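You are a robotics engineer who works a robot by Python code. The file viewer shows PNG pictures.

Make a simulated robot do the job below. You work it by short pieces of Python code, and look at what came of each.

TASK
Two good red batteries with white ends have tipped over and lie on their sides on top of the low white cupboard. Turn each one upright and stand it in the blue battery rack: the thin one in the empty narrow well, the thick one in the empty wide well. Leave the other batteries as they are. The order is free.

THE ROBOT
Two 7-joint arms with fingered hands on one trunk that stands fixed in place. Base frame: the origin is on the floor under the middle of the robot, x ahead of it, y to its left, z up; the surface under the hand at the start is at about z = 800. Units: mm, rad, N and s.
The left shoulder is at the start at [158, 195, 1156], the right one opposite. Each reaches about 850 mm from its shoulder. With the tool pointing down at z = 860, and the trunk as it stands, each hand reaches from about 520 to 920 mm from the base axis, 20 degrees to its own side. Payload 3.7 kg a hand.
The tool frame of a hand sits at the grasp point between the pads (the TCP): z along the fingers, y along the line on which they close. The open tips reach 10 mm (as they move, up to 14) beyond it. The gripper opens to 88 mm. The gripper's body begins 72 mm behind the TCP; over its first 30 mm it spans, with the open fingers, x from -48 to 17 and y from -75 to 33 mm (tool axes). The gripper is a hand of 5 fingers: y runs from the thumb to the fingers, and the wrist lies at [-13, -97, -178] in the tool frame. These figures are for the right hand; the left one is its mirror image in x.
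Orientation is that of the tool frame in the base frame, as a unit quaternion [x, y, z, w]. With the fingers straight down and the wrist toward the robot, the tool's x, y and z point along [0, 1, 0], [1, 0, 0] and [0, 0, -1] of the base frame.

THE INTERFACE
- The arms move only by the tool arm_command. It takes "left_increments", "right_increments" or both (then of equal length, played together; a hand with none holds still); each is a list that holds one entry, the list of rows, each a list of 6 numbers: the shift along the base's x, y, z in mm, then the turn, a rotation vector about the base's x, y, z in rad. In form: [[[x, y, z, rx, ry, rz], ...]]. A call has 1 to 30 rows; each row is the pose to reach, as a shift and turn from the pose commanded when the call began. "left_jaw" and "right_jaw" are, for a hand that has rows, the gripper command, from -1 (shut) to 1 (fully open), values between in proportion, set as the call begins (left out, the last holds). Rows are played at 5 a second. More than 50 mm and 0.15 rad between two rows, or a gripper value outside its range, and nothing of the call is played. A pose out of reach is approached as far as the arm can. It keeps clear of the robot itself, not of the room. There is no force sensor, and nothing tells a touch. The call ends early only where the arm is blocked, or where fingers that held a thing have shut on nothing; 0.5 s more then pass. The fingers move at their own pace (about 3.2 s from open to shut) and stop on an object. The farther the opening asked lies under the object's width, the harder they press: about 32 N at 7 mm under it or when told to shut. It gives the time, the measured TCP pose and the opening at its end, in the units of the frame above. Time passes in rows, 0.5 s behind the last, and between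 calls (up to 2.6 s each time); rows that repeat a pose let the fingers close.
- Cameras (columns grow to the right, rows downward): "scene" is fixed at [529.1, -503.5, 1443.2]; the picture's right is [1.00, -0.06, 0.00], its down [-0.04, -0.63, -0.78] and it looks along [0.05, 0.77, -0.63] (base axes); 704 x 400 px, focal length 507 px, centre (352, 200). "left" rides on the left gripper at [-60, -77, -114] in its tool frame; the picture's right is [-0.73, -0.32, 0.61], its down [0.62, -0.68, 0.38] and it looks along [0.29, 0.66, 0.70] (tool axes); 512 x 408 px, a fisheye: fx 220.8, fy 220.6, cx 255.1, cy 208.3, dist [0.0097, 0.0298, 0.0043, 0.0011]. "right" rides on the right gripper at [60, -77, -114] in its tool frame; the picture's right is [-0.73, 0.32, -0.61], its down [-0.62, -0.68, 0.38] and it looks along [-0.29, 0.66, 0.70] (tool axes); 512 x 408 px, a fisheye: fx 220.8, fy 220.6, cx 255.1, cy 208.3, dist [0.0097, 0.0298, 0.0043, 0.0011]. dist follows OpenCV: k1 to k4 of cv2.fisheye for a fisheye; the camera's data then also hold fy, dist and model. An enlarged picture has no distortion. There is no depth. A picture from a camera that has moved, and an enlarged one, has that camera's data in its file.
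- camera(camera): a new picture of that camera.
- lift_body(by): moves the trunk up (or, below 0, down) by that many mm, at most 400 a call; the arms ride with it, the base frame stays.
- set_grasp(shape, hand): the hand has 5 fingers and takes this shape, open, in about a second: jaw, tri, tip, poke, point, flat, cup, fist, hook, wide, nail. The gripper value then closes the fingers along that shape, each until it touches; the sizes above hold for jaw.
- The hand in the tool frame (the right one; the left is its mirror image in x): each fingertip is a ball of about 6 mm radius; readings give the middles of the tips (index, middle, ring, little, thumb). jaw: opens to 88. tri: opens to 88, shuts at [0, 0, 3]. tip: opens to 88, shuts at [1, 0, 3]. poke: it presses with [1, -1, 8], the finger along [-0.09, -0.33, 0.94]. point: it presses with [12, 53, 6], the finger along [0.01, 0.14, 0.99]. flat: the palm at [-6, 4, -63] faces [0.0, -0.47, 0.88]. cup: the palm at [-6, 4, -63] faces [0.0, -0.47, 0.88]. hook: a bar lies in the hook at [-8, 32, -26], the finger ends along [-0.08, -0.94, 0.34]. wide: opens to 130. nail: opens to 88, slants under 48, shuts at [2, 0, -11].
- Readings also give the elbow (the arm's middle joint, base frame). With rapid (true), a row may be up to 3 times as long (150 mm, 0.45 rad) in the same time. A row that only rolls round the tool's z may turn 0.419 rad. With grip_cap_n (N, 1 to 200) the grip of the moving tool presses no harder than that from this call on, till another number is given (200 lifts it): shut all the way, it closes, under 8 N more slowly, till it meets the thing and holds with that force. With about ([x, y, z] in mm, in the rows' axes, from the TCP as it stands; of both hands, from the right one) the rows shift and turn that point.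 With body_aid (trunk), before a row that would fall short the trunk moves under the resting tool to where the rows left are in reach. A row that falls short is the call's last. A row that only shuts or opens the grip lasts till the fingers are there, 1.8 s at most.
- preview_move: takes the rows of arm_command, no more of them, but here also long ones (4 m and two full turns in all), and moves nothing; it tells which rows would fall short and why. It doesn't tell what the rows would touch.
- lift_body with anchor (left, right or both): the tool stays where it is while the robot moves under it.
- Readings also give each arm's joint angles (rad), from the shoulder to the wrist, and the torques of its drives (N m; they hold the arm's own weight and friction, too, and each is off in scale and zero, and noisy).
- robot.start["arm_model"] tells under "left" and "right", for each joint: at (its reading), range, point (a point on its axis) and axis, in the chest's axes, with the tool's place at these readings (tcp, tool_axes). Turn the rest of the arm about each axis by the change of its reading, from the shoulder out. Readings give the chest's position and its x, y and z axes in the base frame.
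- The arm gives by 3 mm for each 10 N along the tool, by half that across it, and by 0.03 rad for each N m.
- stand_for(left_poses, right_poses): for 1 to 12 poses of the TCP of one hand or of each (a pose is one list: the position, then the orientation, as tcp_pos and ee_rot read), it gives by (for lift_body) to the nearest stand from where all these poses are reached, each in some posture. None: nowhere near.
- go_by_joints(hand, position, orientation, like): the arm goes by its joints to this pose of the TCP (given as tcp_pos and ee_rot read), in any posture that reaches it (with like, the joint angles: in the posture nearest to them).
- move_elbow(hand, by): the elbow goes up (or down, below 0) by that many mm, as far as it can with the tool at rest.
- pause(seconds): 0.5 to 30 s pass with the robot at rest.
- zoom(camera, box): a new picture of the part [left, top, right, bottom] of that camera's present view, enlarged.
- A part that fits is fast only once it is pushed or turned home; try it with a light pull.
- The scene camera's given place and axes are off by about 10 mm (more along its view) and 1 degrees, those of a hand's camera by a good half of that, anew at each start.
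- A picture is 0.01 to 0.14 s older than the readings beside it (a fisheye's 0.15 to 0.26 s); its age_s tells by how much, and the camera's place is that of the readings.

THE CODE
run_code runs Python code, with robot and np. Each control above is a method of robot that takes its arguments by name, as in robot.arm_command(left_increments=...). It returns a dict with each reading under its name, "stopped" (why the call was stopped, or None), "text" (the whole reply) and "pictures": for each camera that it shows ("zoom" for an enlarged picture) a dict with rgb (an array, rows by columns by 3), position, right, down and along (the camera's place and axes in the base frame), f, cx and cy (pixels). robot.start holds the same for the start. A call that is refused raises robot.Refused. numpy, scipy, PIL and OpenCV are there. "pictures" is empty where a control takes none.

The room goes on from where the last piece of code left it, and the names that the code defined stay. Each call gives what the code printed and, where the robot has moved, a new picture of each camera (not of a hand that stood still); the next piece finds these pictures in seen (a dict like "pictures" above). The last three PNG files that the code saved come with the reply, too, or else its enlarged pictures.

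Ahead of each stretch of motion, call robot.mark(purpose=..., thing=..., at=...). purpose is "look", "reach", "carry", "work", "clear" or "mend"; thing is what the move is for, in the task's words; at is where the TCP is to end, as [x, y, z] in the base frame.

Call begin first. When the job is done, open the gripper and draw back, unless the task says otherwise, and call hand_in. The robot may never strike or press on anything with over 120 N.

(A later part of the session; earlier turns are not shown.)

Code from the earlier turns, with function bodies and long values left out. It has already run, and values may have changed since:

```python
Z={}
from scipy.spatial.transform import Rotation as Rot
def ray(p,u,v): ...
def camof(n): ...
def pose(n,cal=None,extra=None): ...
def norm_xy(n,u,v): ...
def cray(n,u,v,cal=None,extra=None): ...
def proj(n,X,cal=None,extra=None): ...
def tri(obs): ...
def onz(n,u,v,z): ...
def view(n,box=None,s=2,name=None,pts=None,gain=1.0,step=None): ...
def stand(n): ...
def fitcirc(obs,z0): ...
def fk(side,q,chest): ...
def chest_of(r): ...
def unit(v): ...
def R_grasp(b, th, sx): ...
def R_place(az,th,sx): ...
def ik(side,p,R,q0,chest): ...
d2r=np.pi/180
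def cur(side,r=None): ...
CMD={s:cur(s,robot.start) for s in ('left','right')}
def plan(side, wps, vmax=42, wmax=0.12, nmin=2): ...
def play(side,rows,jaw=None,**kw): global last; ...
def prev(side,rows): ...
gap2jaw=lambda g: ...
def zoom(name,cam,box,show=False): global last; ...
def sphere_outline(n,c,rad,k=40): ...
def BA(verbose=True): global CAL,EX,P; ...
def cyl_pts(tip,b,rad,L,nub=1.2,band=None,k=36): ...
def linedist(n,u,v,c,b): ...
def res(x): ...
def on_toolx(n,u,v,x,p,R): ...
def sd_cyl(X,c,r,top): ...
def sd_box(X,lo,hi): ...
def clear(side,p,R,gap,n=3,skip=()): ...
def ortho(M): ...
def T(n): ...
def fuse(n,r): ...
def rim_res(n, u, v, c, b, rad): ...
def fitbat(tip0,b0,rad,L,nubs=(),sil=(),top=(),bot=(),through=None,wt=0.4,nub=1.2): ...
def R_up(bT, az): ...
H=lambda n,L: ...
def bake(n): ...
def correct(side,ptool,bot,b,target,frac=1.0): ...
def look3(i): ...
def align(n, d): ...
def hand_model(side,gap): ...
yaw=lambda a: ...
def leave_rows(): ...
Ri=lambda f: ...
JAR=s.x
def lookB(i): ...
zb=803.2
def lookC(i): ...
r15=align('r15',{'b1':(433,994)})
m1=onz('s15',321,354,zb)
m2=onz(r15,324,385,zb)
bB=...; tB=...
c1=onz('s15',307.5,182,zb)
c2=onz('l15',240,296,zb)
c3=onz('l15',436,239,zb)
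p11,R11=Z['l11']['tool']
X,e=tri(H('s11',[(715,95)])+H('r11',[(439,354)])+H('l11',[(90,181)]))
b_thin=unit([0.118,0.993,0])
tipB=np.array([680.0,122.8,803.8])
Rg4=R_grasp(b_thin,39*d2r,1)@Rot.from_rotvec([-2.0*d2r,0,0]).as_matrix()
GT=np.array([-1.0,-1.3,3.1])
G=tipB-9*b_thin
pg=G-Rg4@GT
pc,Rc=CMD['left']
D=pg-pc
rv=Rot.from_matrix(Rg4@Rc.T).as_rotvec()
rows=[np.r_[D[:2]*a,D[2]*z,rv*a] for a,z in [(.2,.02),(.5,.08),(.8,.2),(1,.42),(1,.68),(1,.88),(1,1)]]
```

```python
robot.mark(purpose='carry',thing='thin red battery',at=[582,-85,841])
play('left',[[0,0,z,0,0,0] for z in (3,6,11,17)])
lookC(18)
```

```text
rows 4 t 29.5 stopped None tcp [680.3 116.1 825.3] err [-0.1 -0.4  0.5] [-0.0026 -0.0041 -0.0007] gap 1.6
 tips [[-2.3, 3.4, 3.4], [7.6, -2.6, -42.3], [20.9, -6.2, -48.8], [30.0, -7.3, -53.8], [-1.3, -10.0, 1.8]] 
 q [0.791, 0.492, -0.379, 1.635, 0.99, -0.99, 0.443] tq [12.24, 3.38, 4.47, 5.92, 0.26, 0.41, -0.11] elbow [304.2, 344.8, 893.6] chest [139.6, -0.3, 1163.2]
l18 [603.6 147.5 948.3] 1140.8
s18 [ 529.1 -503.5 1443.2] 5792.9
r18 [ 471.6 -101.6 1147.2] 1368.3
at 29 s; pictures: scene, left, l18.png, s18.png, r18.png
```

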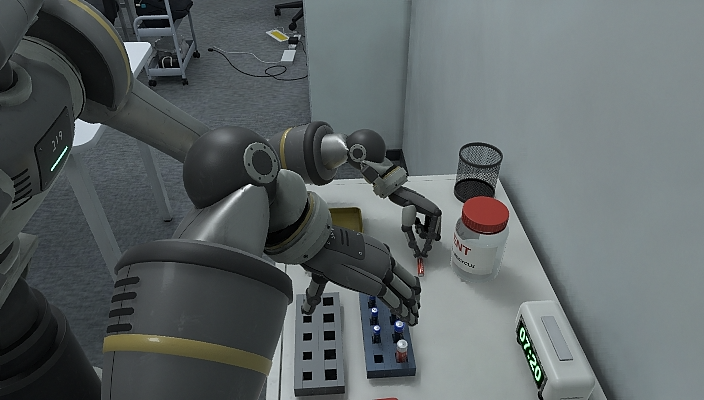

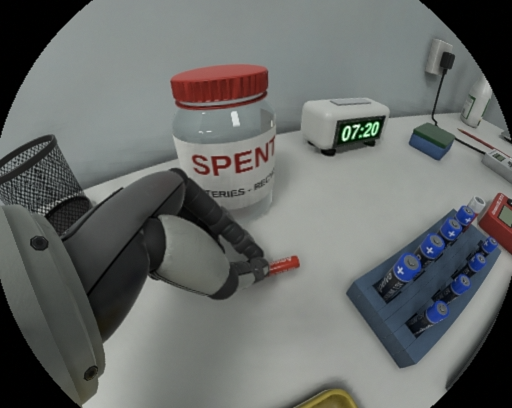

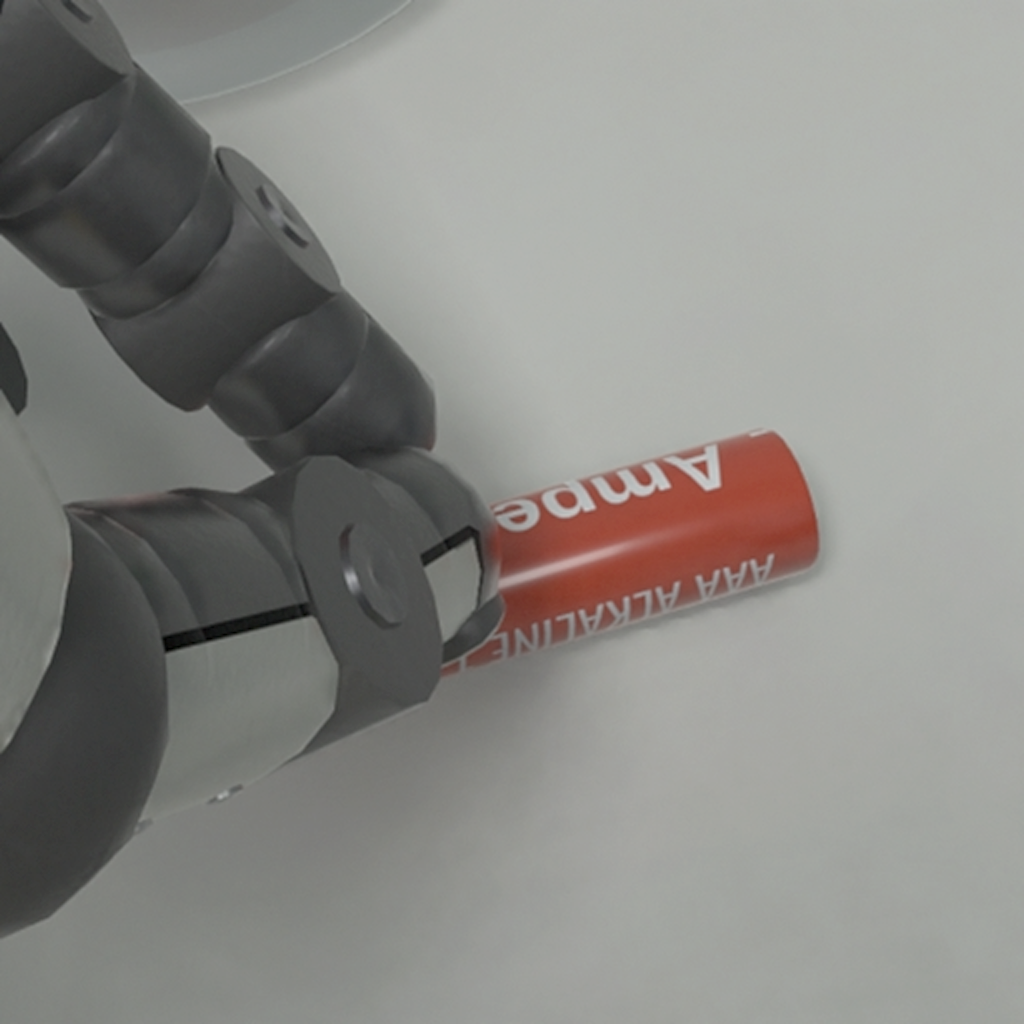

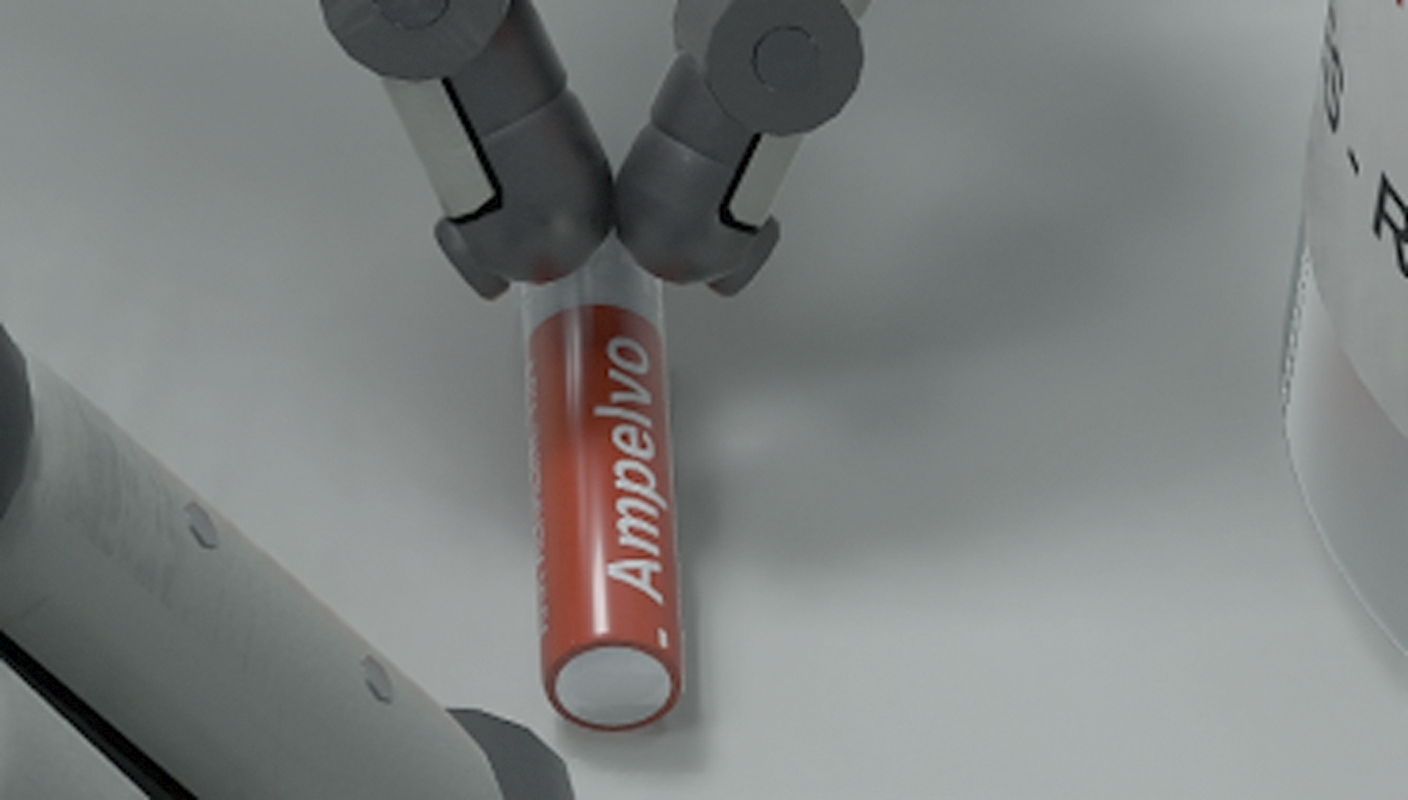

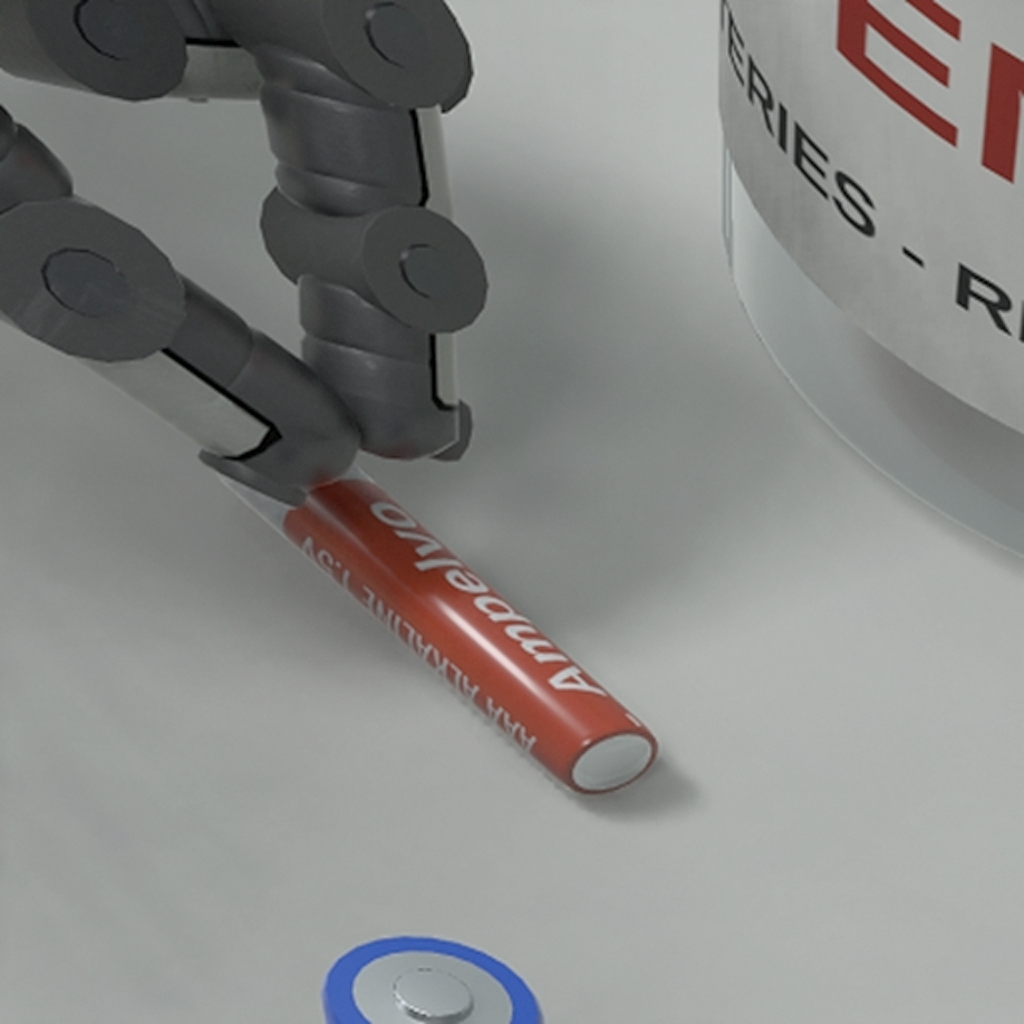

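```python
pc,Rc=CMD['left']
print(clear('left',pc+[-15,3,2],Rc,88))
robot.mark(purpose='mend',thing='thin red battery',at=[678,118,811])
play('left',[[-6,1.2,1,0,0,0],[-15,3,2,0,0,0]])
last=robot.set_grasp(shape='nail',hand='left');print(last['stopped'],last['left_finger_gap'],last['left_fingertips'],last['left_tcp_pos'])
Rg5=R_grasp(b_thin,33*d2r,1)
rows=plan('left',[([678,121,826],Rg5)],vmax=3,wmax=0.03)
rows=np.r_[np.zeros((3,6))+np.outer([.02,.05,.1],rows[0]),rows]
print(rows.round(2))
play('left',rows,jaw=gap2jaw(22))
```

```text
[(7.4, 'jar', 'index'), (22.8, 'tray', 'thumb'), (52.2, 'rack', 'thumb')]
rows 2 t 30.0 stopped stopped in row 1 (left hand): the held thing left the tool; the commanded pose is now the measured one tcp [678.2 115.6 824.6] err [12.8 -3.9 -2.2] [-0.0026 -0.0032  0.0019] gap 0.0
 tips [[-1.6, 1.8, 3.1], [6.8, -3.3, -40.4], [20.9, -5.9, -47.2], [30.2, -6.6, -53.1], [-0.2, -6.3, 2.7]] 
 q [0.784, 0.494, -0.377, 1.646, 0.988, -0.991, 0.449] tq [11.36, 4.63, 4.9, 6.17, 0.15, 0.4, -0.06] elbow [300.3, 344.0, 893.8] chest [139.5, -0.3, 1163.2]
None 80.4 [[-0.5, 45.9, 3.5], [7.4, -2.6, -40.8], [20.9, -5.9, -47.2], [29.7, -6.5, -51.8], [0.0, -48.3, 2.2]] [678.2, 115.6, 824.7]
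[[ 0.02  0.   -0.    0.    0.   -0.  ]
 [ 0.06  0.01 -0.    0.    0.   -0.  ]
 [ 0.11  0.01 -0.01  0.    0.   -0.  ]
 [ 1.12  0.14 -0.07  0.01  0.   -0.  ]
 [ 3.36  0.41 -0.22  0.03  0.   -0.01]
 [ 6.28  0.77 -0.41  0.05  0.01 -0.01]
 [ 9.19  1.13 -0.6   0.08  0.01 -0.02]
 [11.43  1.4  -0.74  0.1   0.01 -0.02]
 [12.55  1.54 -0.81  0.11  0.02 -0.02]]
rows 9 t 34.6 stopped None tcp [690.2 117.2 825. ] err [12.2 -3.8 -1. ] [-0.0035 -0.0082 -0.0047] gap 22.5
 tips [[-1.7, 16.6, -10.7], [7.1, -2.3, -39.2], [21.1, -6.3, -45.8], [30.7, -6.9, -52.2], [-0.8, -17.9, -11.5]] 
 q [0.86, 0.489, -0.429, 1.604, 0.927, -1.054, 0.447] tq [12.57, 3.99, 4.35, 5.75, 0.3, 0.33, -0.16] elbow [322.5, 340.1, 905.8] chest [139.5, -0.3, 1163.2]
at 35 s; pictures: scene, left
```

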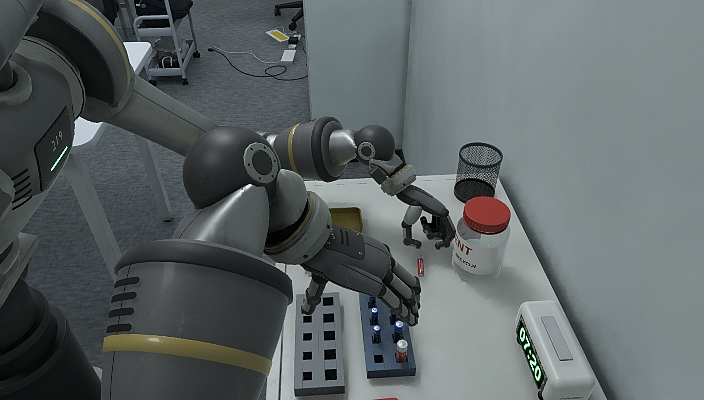

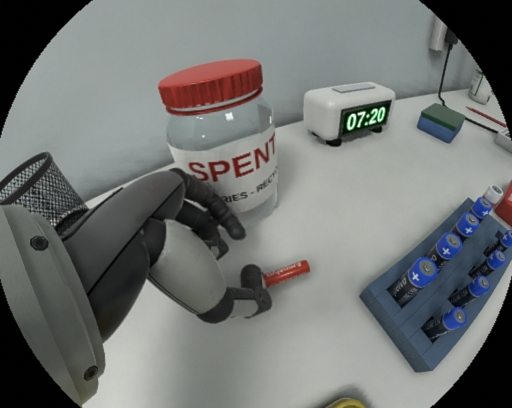

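```python
_play=play
def play(side,rows,jaw=None,**kw):
    r=_play(side,rows,jaw,**kw)
    if r['stopped']:
        CMD[side]=cur(side);raise RuntimeError('stopped: '+r['stopped'])
    return r
zoom('l19','left',[185,180,325,330]);CMD['left']=fuse('l19',last);view('l19',gain=1.4)
zoom('s19','scene',[390,205,480,282]);view('s19',gain=1.5)
zoom('s_jar2','scene',[425,190,525,290])
def lidc(n):
    im=Z[n]['rgb'].astype(int);m=(im[...,0]>im[...,1]*1.8)&(im[...,0]>70);m[175:]=0;m[:,:290]=0
    v,u=np.nonzero(m);return u.mean(),v.mean()
a,b_=lidc('s_jar'),lidc('s_jar2');print(a,b_);dj=onz('s_jar2',*b_,922)-onz('s_jar',*a,922);print('jar shift',dj)
zoom('r19','right',[55,85,125,155]);fuse('r19',last);view('r19',gain=1.4)
```

```text
l19 [613.5 138.3 950.4] 668.4
s19 [ 529.1 -503.5 1443.2] 2633.1
s_jar2 [ 529.1 -503.5 1443.2] 2027.5
(np.float64(391.91027859974315), np.float64(87.74970688403774)) (np.float64(397.819865983445), np.float64(87.32682020384031))
jar shift [2.3 0.1 0. ]
r19 [ 471.5 -101.6 1147.2] 733.4
at 35 s; pictures: l19.png, s19.png, r19.png
```

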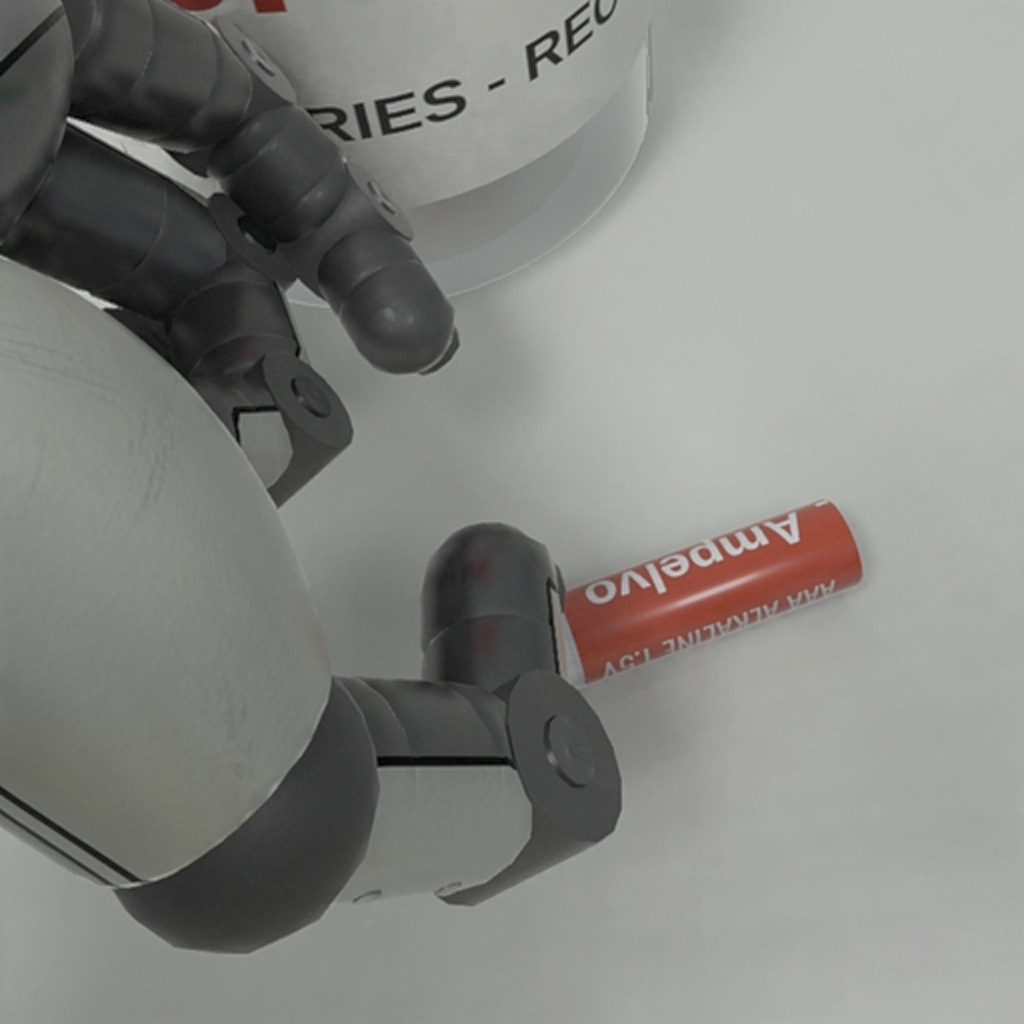

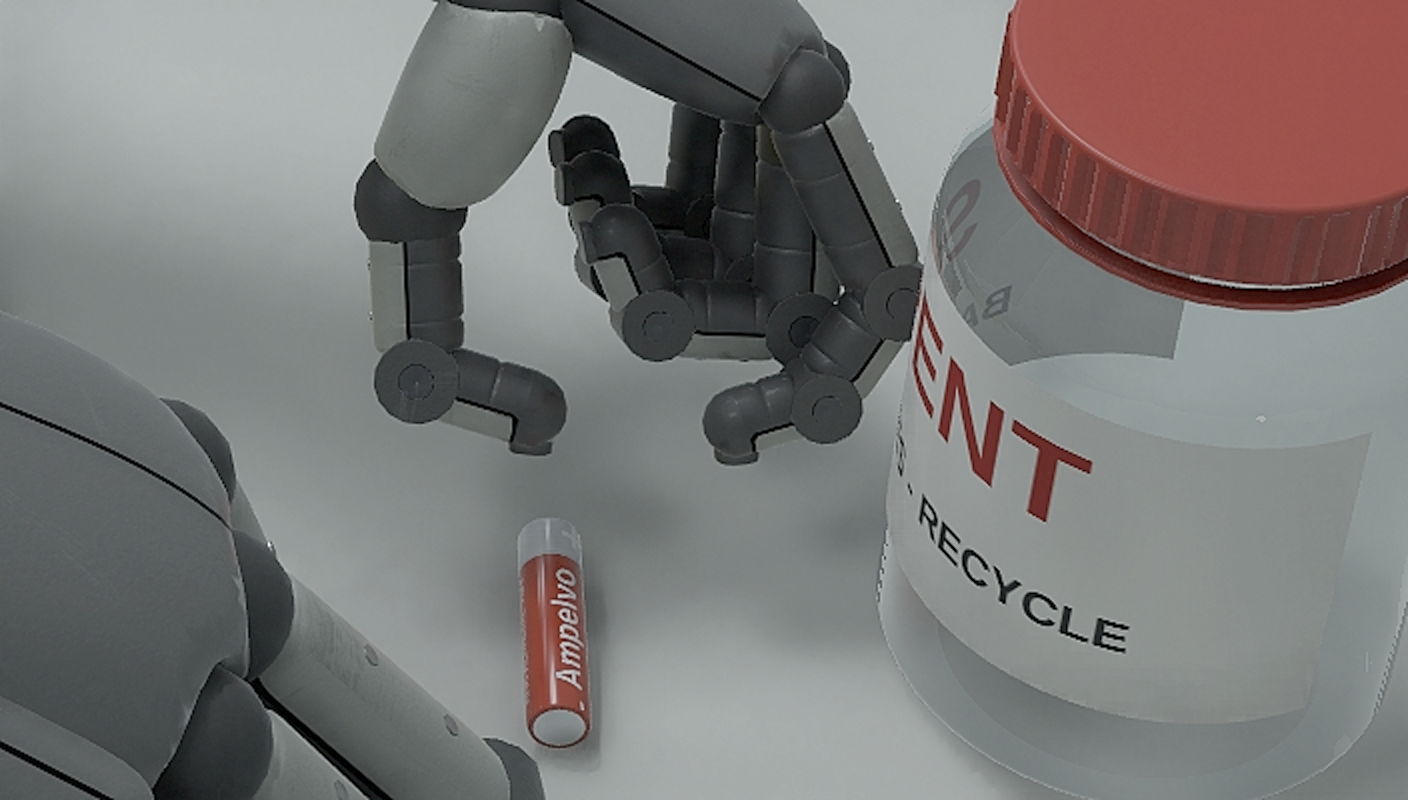

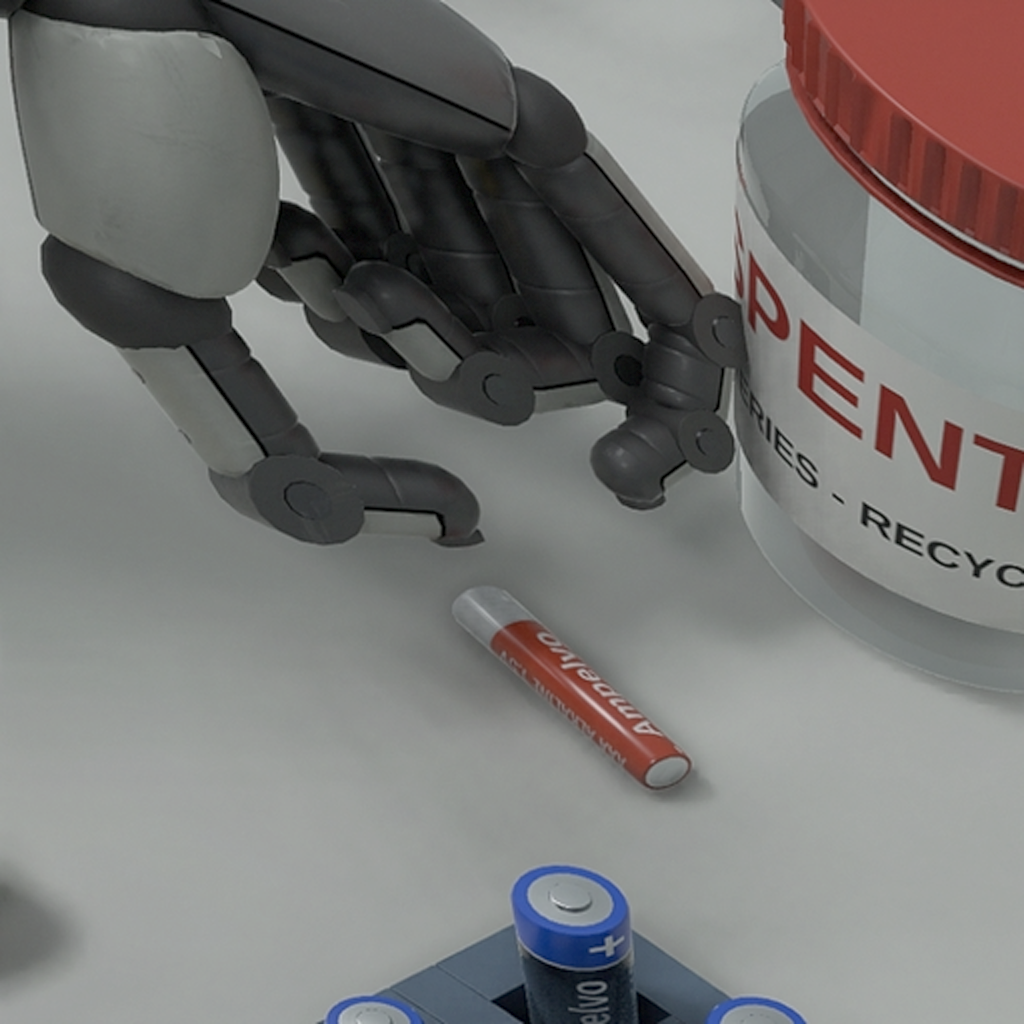

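```python
JAR=JAR+[2.3,0.1,0]
pt,Rt=Z['l19']['tool'];print(pt)
r19=align('r19',{'b1':(571,896)})
F={}
for nm,a,b_,c in [('iPIP',(903,302),(724,332),(260,57)),('iDIP',(828,410),(709,443),(381,196)),('tIP',(415,382),(304,501),(572,751)),('iball',(736,423),(625,463),(399,321)),('tball',(529,404),(443,498),(488,590)),('mDIP',(657,326),(498,388),(311,396))]:
    X,e=tri(H('s19',[a])+H(r19,[b_])+H('l19',[c]));F[nm]=Rt.T@(X-pt);print(nm,X,F[nm].round(1),e)
print('tnail',on_toolx('s19',276,226,-1,pt,Rt),'inail',on_toolx('s19',358,231,-1,pt,Rt))
zb=804
m1=onz('s19',280,363.5,zb);m2=onz(r19,333.5,385.5,zb);c1=onz('s19',275.5,285,zb);print(m1,m2,unit(c1-m1))
b_thin=unit(c1-m1);tipB=(m1+m2)/2+44*b_thin;print(tipB)
Rg5=R_grasp(b_thin,19*d2r,1)
GT=np.array([-1.0,-0.8,-8.5]);G=tipB-8.5*b_thin
pg=G-Rg5@GT;pg[2]=796.5;print(pg)
for k in ('iPIP','iDIP'):
    X=pg+Rg5@F[k];print(k,X.round(1),np.hypot(*(X[:2]-JAR[:2]))-JAR[2]-6.5)
print('front edge',[onz('r_grey',u,v,799) for u,v in [(200,172),(400,248),(200,197),(400,272)]],[onz('l_grey',u,v,799) for u,v in [(400,399),(400,465)]])
```

```text
[689.74429847 116.99627666 823.84358233]
r19 nudge [ 0.107 -0.32   0.008  0.     0.     0.001] rms 0.09
iPIP [732.2 122.2 855.4] [ -8.4  41.8 -31.8] [0.7, 0.8, 0.2]
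iDIP [720.5 115.2 838.9] [ -6.5  30.9 -13.5] [0.4, 0.6, 0.2]
tIP [653.6 125.2 840.5] [ -6.1 -36.7 -16.2] [0.7, 0.5, 0.2]
iball [706.9 119.7 833.4] [ -1.2  16.8 -10.5] [0.2, 0.2, 0.2]
tball [673.4 124.2 834.4] [ -1.5 -17.  -11.8] [0.9, 1.4, 0.9]
mDIP [695.1 132.3 843.6] [  2.5   3.6 -25.2] [0.4, 0.4, 0.0]
tnail [ -1.  -13.3  -4.7] inail [-1.  13.7 -3.7]
[673.2  81.6 804. ] [673.1  81.6 804. ] [0.12958004 0.99156897 0.        ]
[678.85152155 125.22903451 804.        ]
[678.30727613 114.89058328 796.5       ]
iPIP [720.  111.8 829.3] 4.986456561294901
iDIP [708.7 109.2 811.3] 15.64709974540856
front edge [array([441.8, -59.6, 799. ]), array([ 441.6, -265.5,  799. ]), array([428.1, -73.7, 799. ]), array([ 424.5, -277. ,  799. ])] [array([442.9,  14.4, 799. ]), array([426.5,  34.7, 799. ])]
at 35 s; pictures: none, as the robot has not moved
```

```python
Rg5=R_grasp(b_thin,19*d2r,1)@Rot.from_rotvec([-2.0*d2r,0,0]).as_matrix()
pg=G-Rg5@GT;pg[2]=796.0
rows=plan('left',[(pg+[0.5,0.3,19],Rg5),(pg,Rg5)],vmax=8,wmax=0.09)
print(rows.round(2))
robot.mark(purpose='mend',thing='thin red battery',at=pg.round(1).tolist())
play('left',rows)
def lookC(i):
    zoom(f'l{i}','left',[210,210,310,310]);fuse(f'l{i}',last);view(f'l{i}',gain=1.4)
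    zoom(f's{i}','scene',[391,243,451,278]);view(f's{i}',gain=1.5)
    zoom(f'r{i}','right',[68,112,108,152]);fuse(f'r{i}',last);view(f'r{i}',gain=1.4)
lookC(20)
```

```text
[[ -1.46  -0.24  -0.25   0.03  -0.01   0.  ]
 [ -4.36  -0.71  -1.25   0.1   -0.02   0.  ]
 [ -8.15  -1.33  -3.92   0.19  -0.04   0.01]
 [-10.77  -1.9  -10.6    0.24  -0.05   0.01]
 [-11.05  -2.07 -18.6    0.24  -0.05   0.01]
 [-11.13  -2.13 -24.76   0.24  -0.05   0.01]
 [-11.14  -2.13 -27.84   0.24  -0.05   0.01]]
rows 7 t 36.3 stopped None tcp [678.9 116.4 797.1] err [0.3 1.5 1.1] [0.0009 0.0049 0.0027] gap 22.5
 tips [[-1.7, 16.6, -10.7], [7.1, -2.3, -39.2], [21.1, -6.3, -45.8], [30.7, -6.9, -52.2], [-0.8, -17.9, -11.5]] 
 q [0.845, 0.487, -0.532, 1.684, 0.632, -1.1, 0.539] tq [11.72, 2.74, 4.66, 5.62, -0.06, 0.55, -0.11] elbow [317.1, 337.0, 898.4] chest [139.5, -0.2, 1163.2]
l20 [596.6 104.1 921.9] 1029.3
s20 [ 529.1 -503.5 1443.2] 5792.9
r20 [ 471.5 -101.5 1147.2] 1346.4
at 36 s; pictures: scene, left, l20.png, s20.png, r20.png
```

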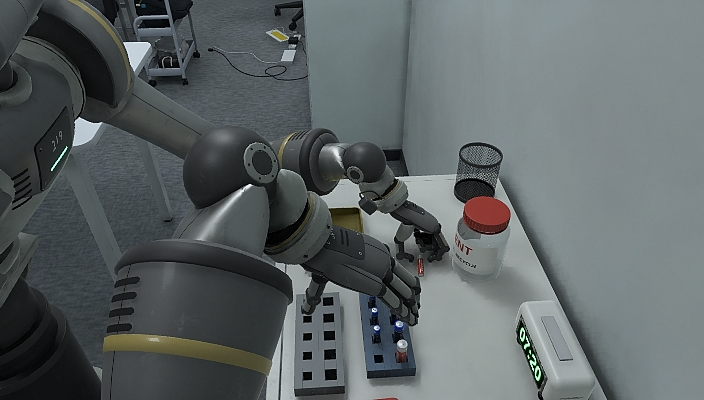

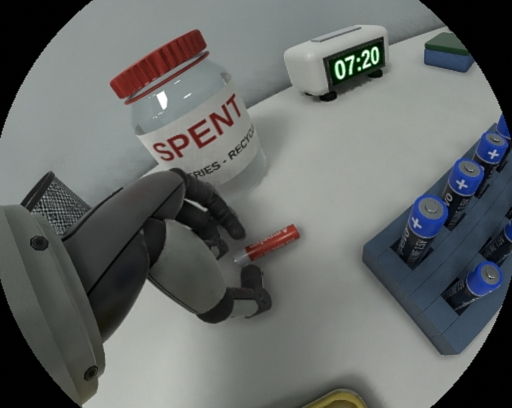

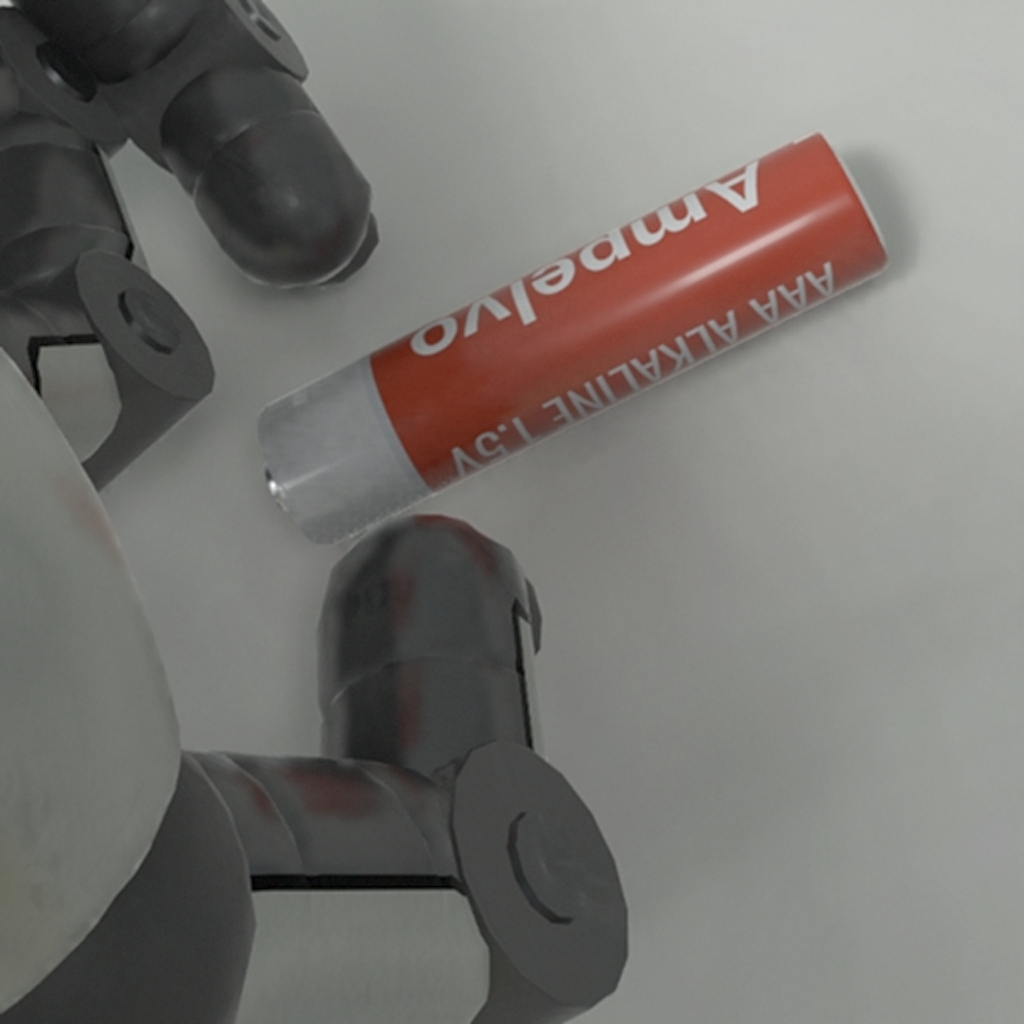

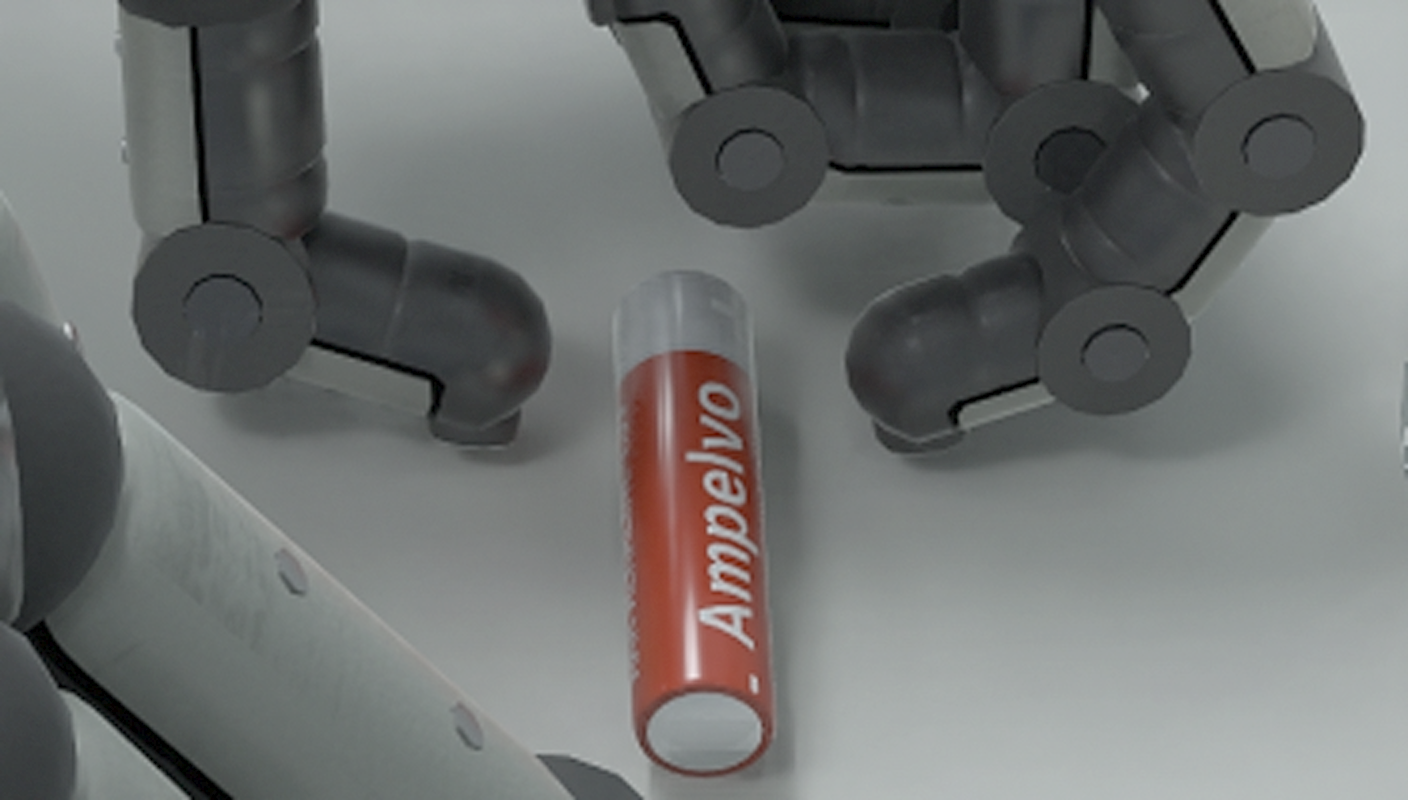

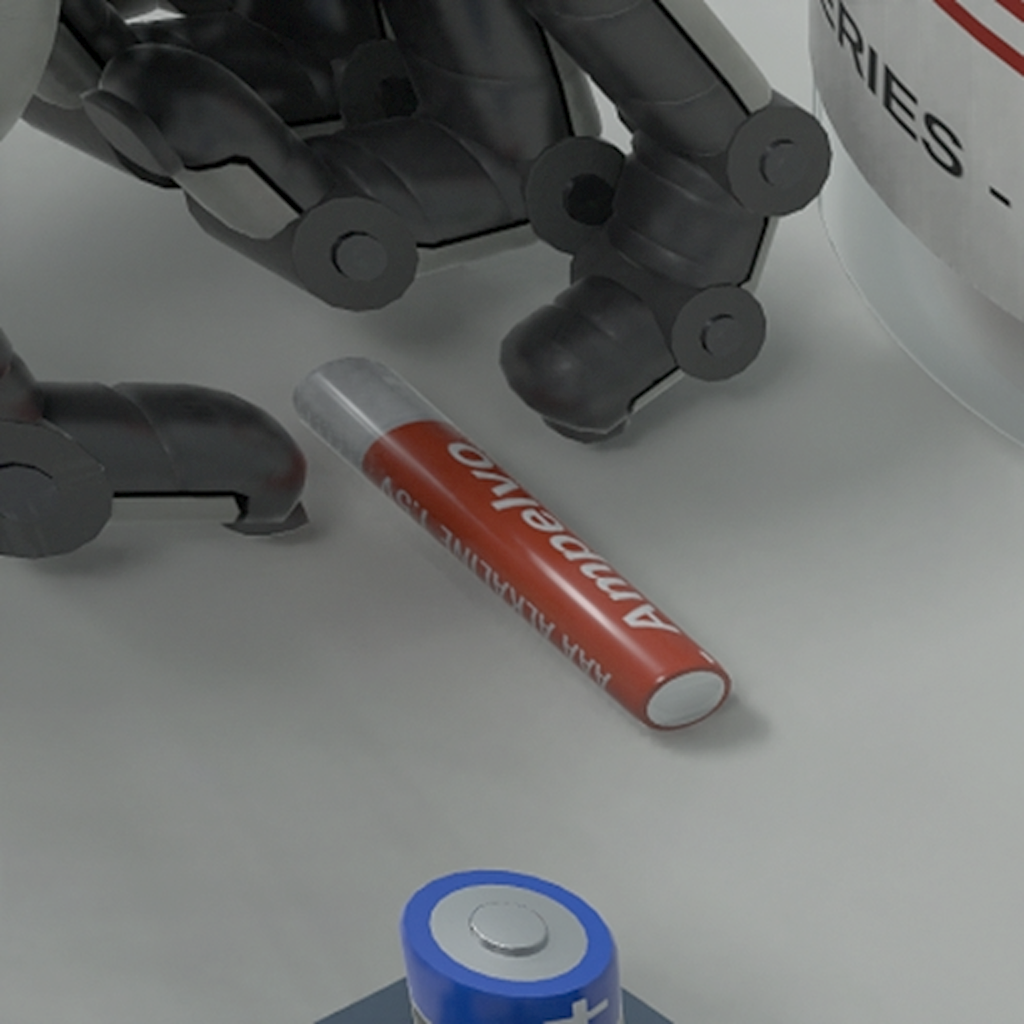

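```python
r20=align('r20',{'b1':(509,925)})
print('iball',tri(H('s20',[(919,364)])+H(r20,[(568,363)])+H('l20',[(289,205)])),'tball',tri(H('s20',[(470,342)])+H(r20,[(236,461)])+H('l20',[(423,618)])))
print('o',tri(H('s20',[(719,401)])+H(r20,[(464,451)])+H('l20',[(434,338)])),'minus',tri(H('s20',[(704,731)])+H(r20,[(685,698)])))
play('left',[[-0.6,-1.2,-0.8,0,0,0],[-0.6,-1.5,-2.2,0,0,0]]+[[-0.6,-1.5,-2.2,0,0,0]]*5,jaw=-1,grip_cap_n=5)
lookC(21)
```

```text
r20 nudge [ 0.149 -0.259  0.067  0.     0.     0.   ] rms 0.04
iball (array([695.6, 115.4, 807.5]), [1.0, 1.0, 0.1]) tball (array([662. , 120. , 806.6]), [0.6, 1.0, 0.5])
o (array([678.9, 111.2, 807.8]), [0.1, 0.3, 0.4]) minus (array([672.8,  81.4, 804.1]), [0.1, 0.1])
rows 7 t 38.2 stopped None tcp [678.  112.9 795.2] err [-0.  -0.5  1.4] [0.0009 0.0049 0.0027] gap 5.8
 tips [[-3.3, 8.1, -9.9], [6.4, -2.8, -45.0], [20.7, -6.1, -51.4], [30.1, -7.1, -56.0], [-2.4, -12.3, -11.9]] 
 q [0.841, 0.483, -0.534, 1.684, 0.627, -1.098, 0.541] tq [11.43, 3.07, 4.08, 5.0, 0.01, 0.2, -0.11] elbow [312.3, 336.2, 899.2] chest [139.3, -0.3, 1163.3]
l21 [595.8 104.3 920.3] 1029.3
s21 [ 529.1 -503.5 1443.2] 5792.9
r21 [ 471.4 -101.7 1147.2] 1346.4
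at 38 s; pictures: scene, left, l21.png, s21.png, r21.png
```

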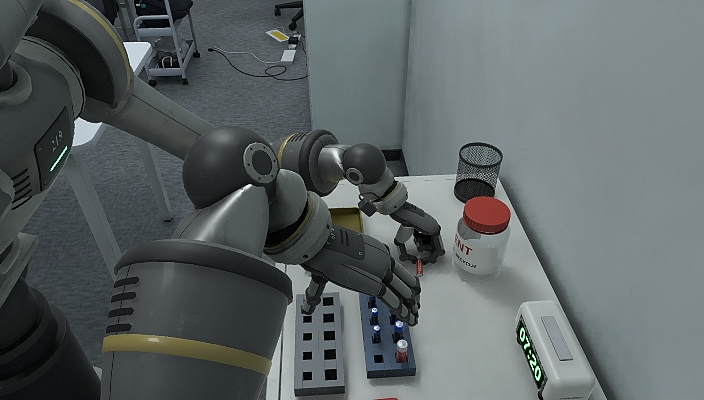

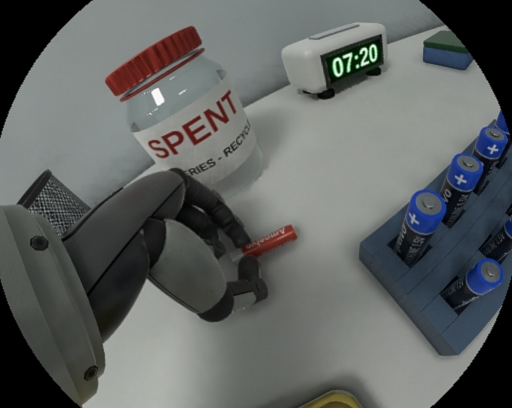

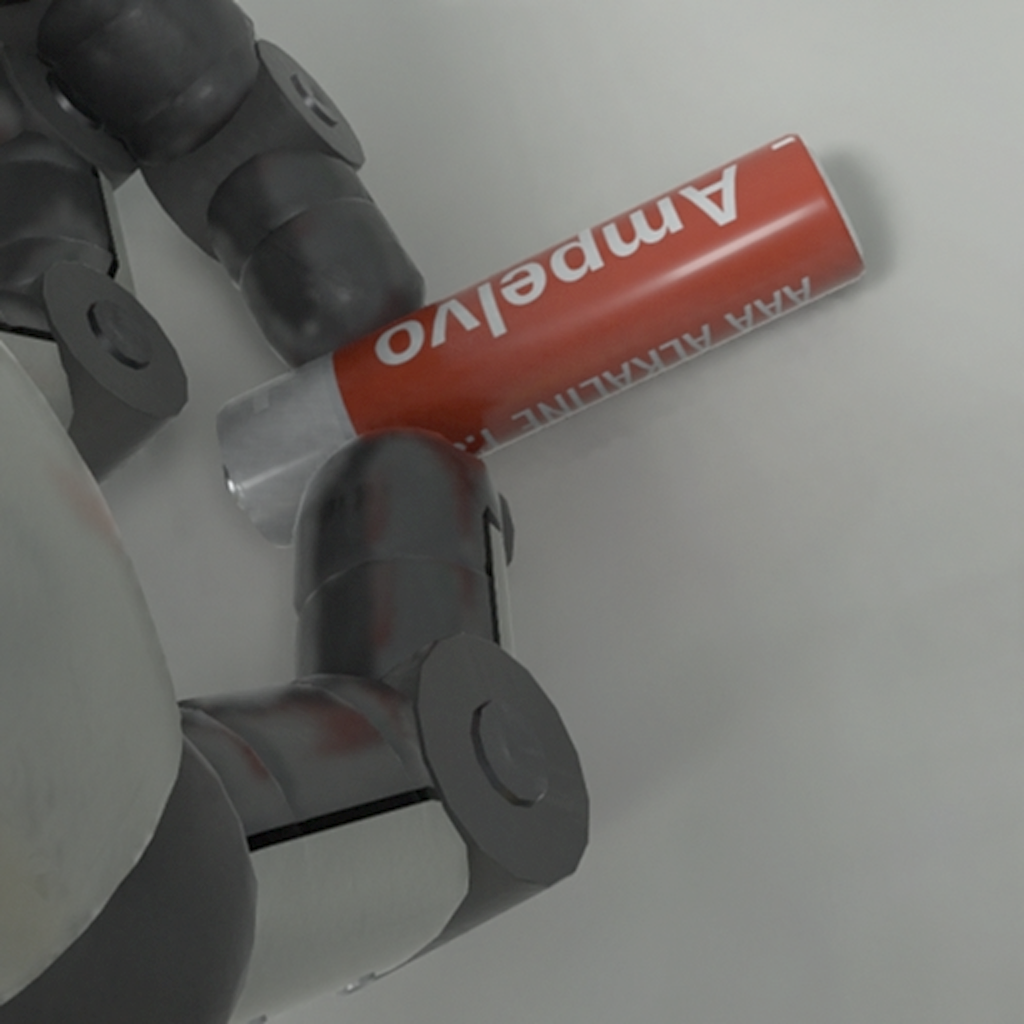

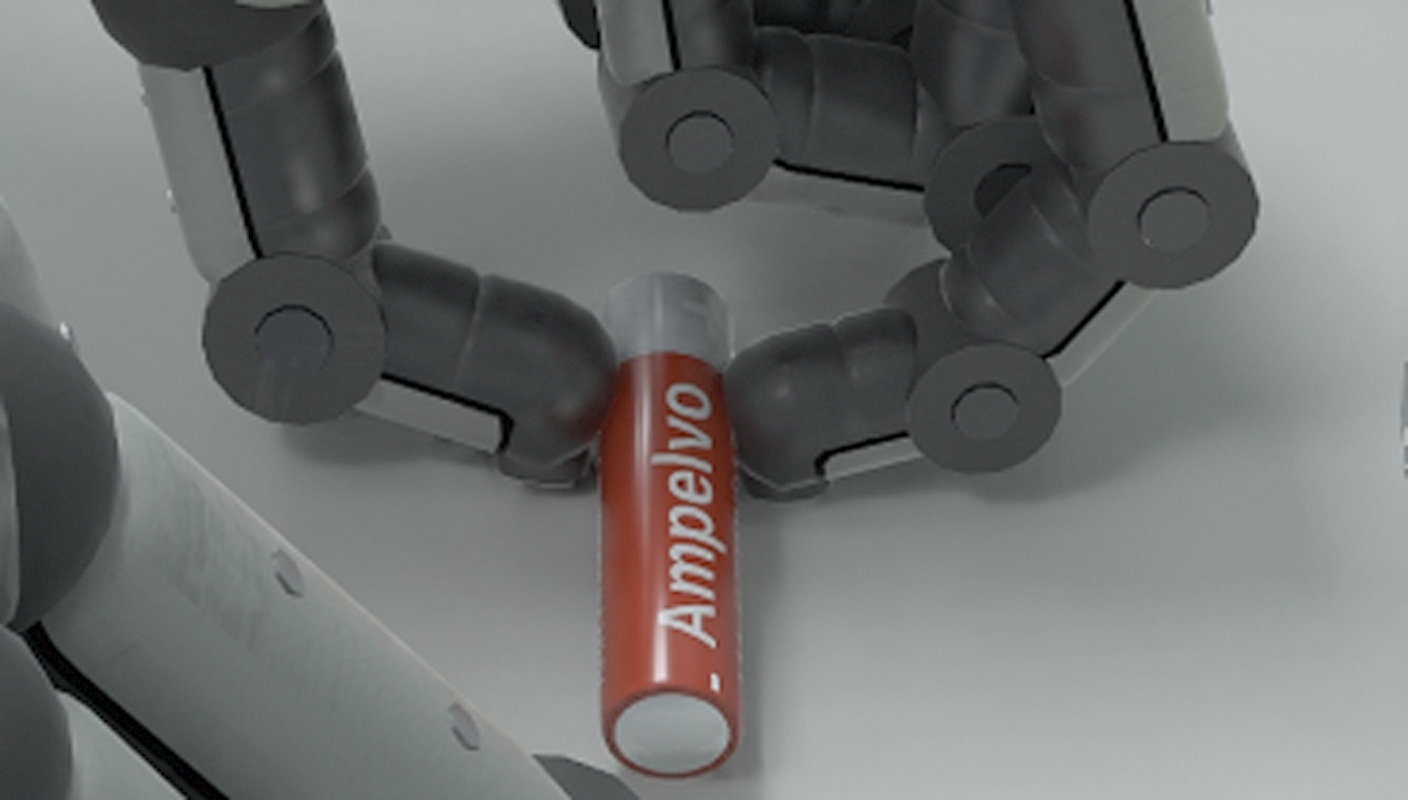

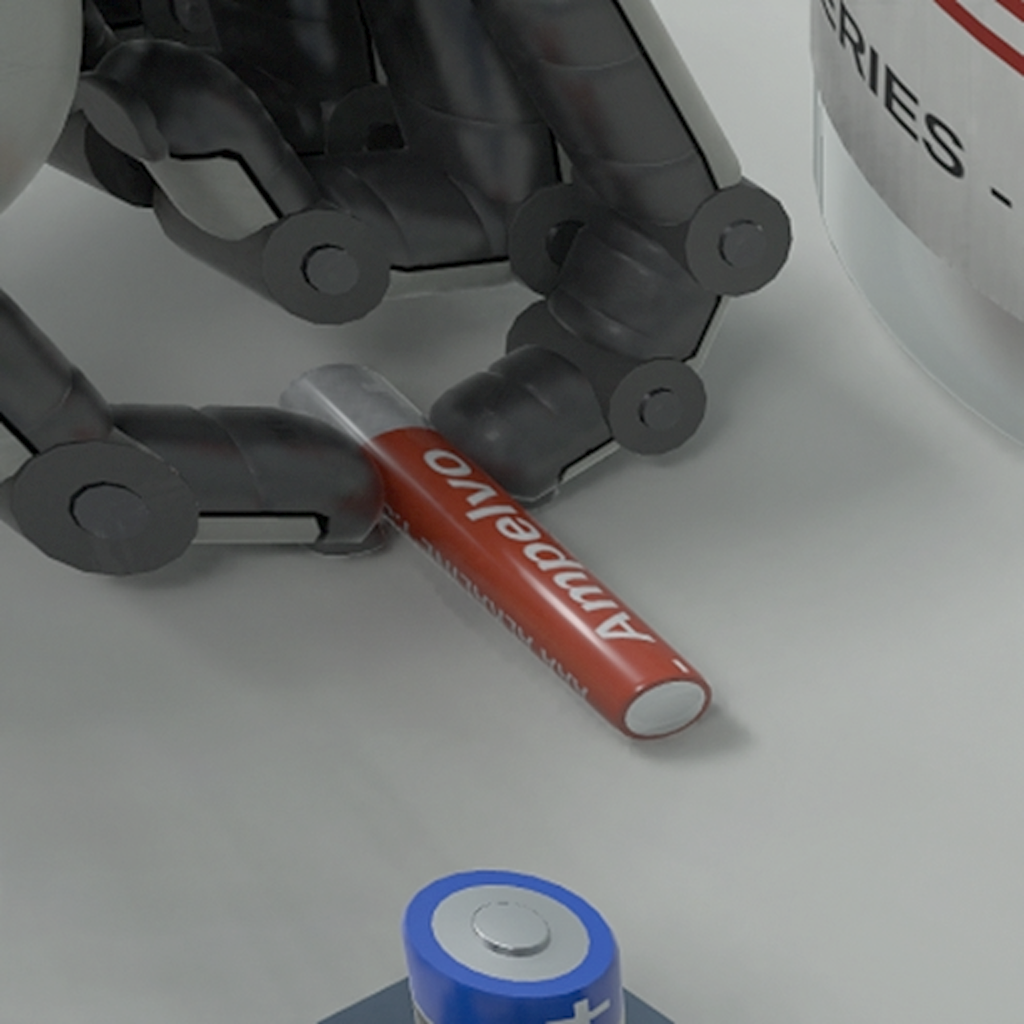

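```python
robot.mark(purpose='carry',thing='thin red battery',at=[591,-78,838])
play('left',[[0,0,z,0,0,0] for z in (8,16,24)])
zoom('l22','left',[210,210,310,310]);fuse('l22',last);view('l22',gain=1.4)
zoom('s22','scene',[391,238,451,276]);view('s22',gain=1.5)
zoom('r22','right',[68,102,112,150]);fuse('r22',last);view('r22',gain=1.4)
```

```text
rows 3 t 39.3 stopped None tcp [679.2 112.9 818.6] err [ 1.2 -0.5  0.8] [0.0009 0.0049 0.0027] gap 5.9
 tips [[-3.3, 8.1, -9.9], [6.4, -2.8, -45.0], [21.0, -4.6, -50.3], [30.7, -6.5, -56.0], [-2.4, -12.3, -11.9]] 
 q [0.871, 0.489, -0.524, 1.723, 0.639, -1.157, 0.56] tq [12.96, 3.27, 5.23, 5.7, 0.1, 0.51, -0.14] elbow [324.0, 338.1, 903.1] chest [139.5, -0.3, 1163.2]
l22 [597.5 102.2 943.3] 1029.3
s22 [ 529.1 -503.5 1443.2] 5335.6
r22 [ 471.5 -101.6 1147.2] 1199.9
at 39 s; pictures: scene, left, l22.png, s22.png, r22.png
```

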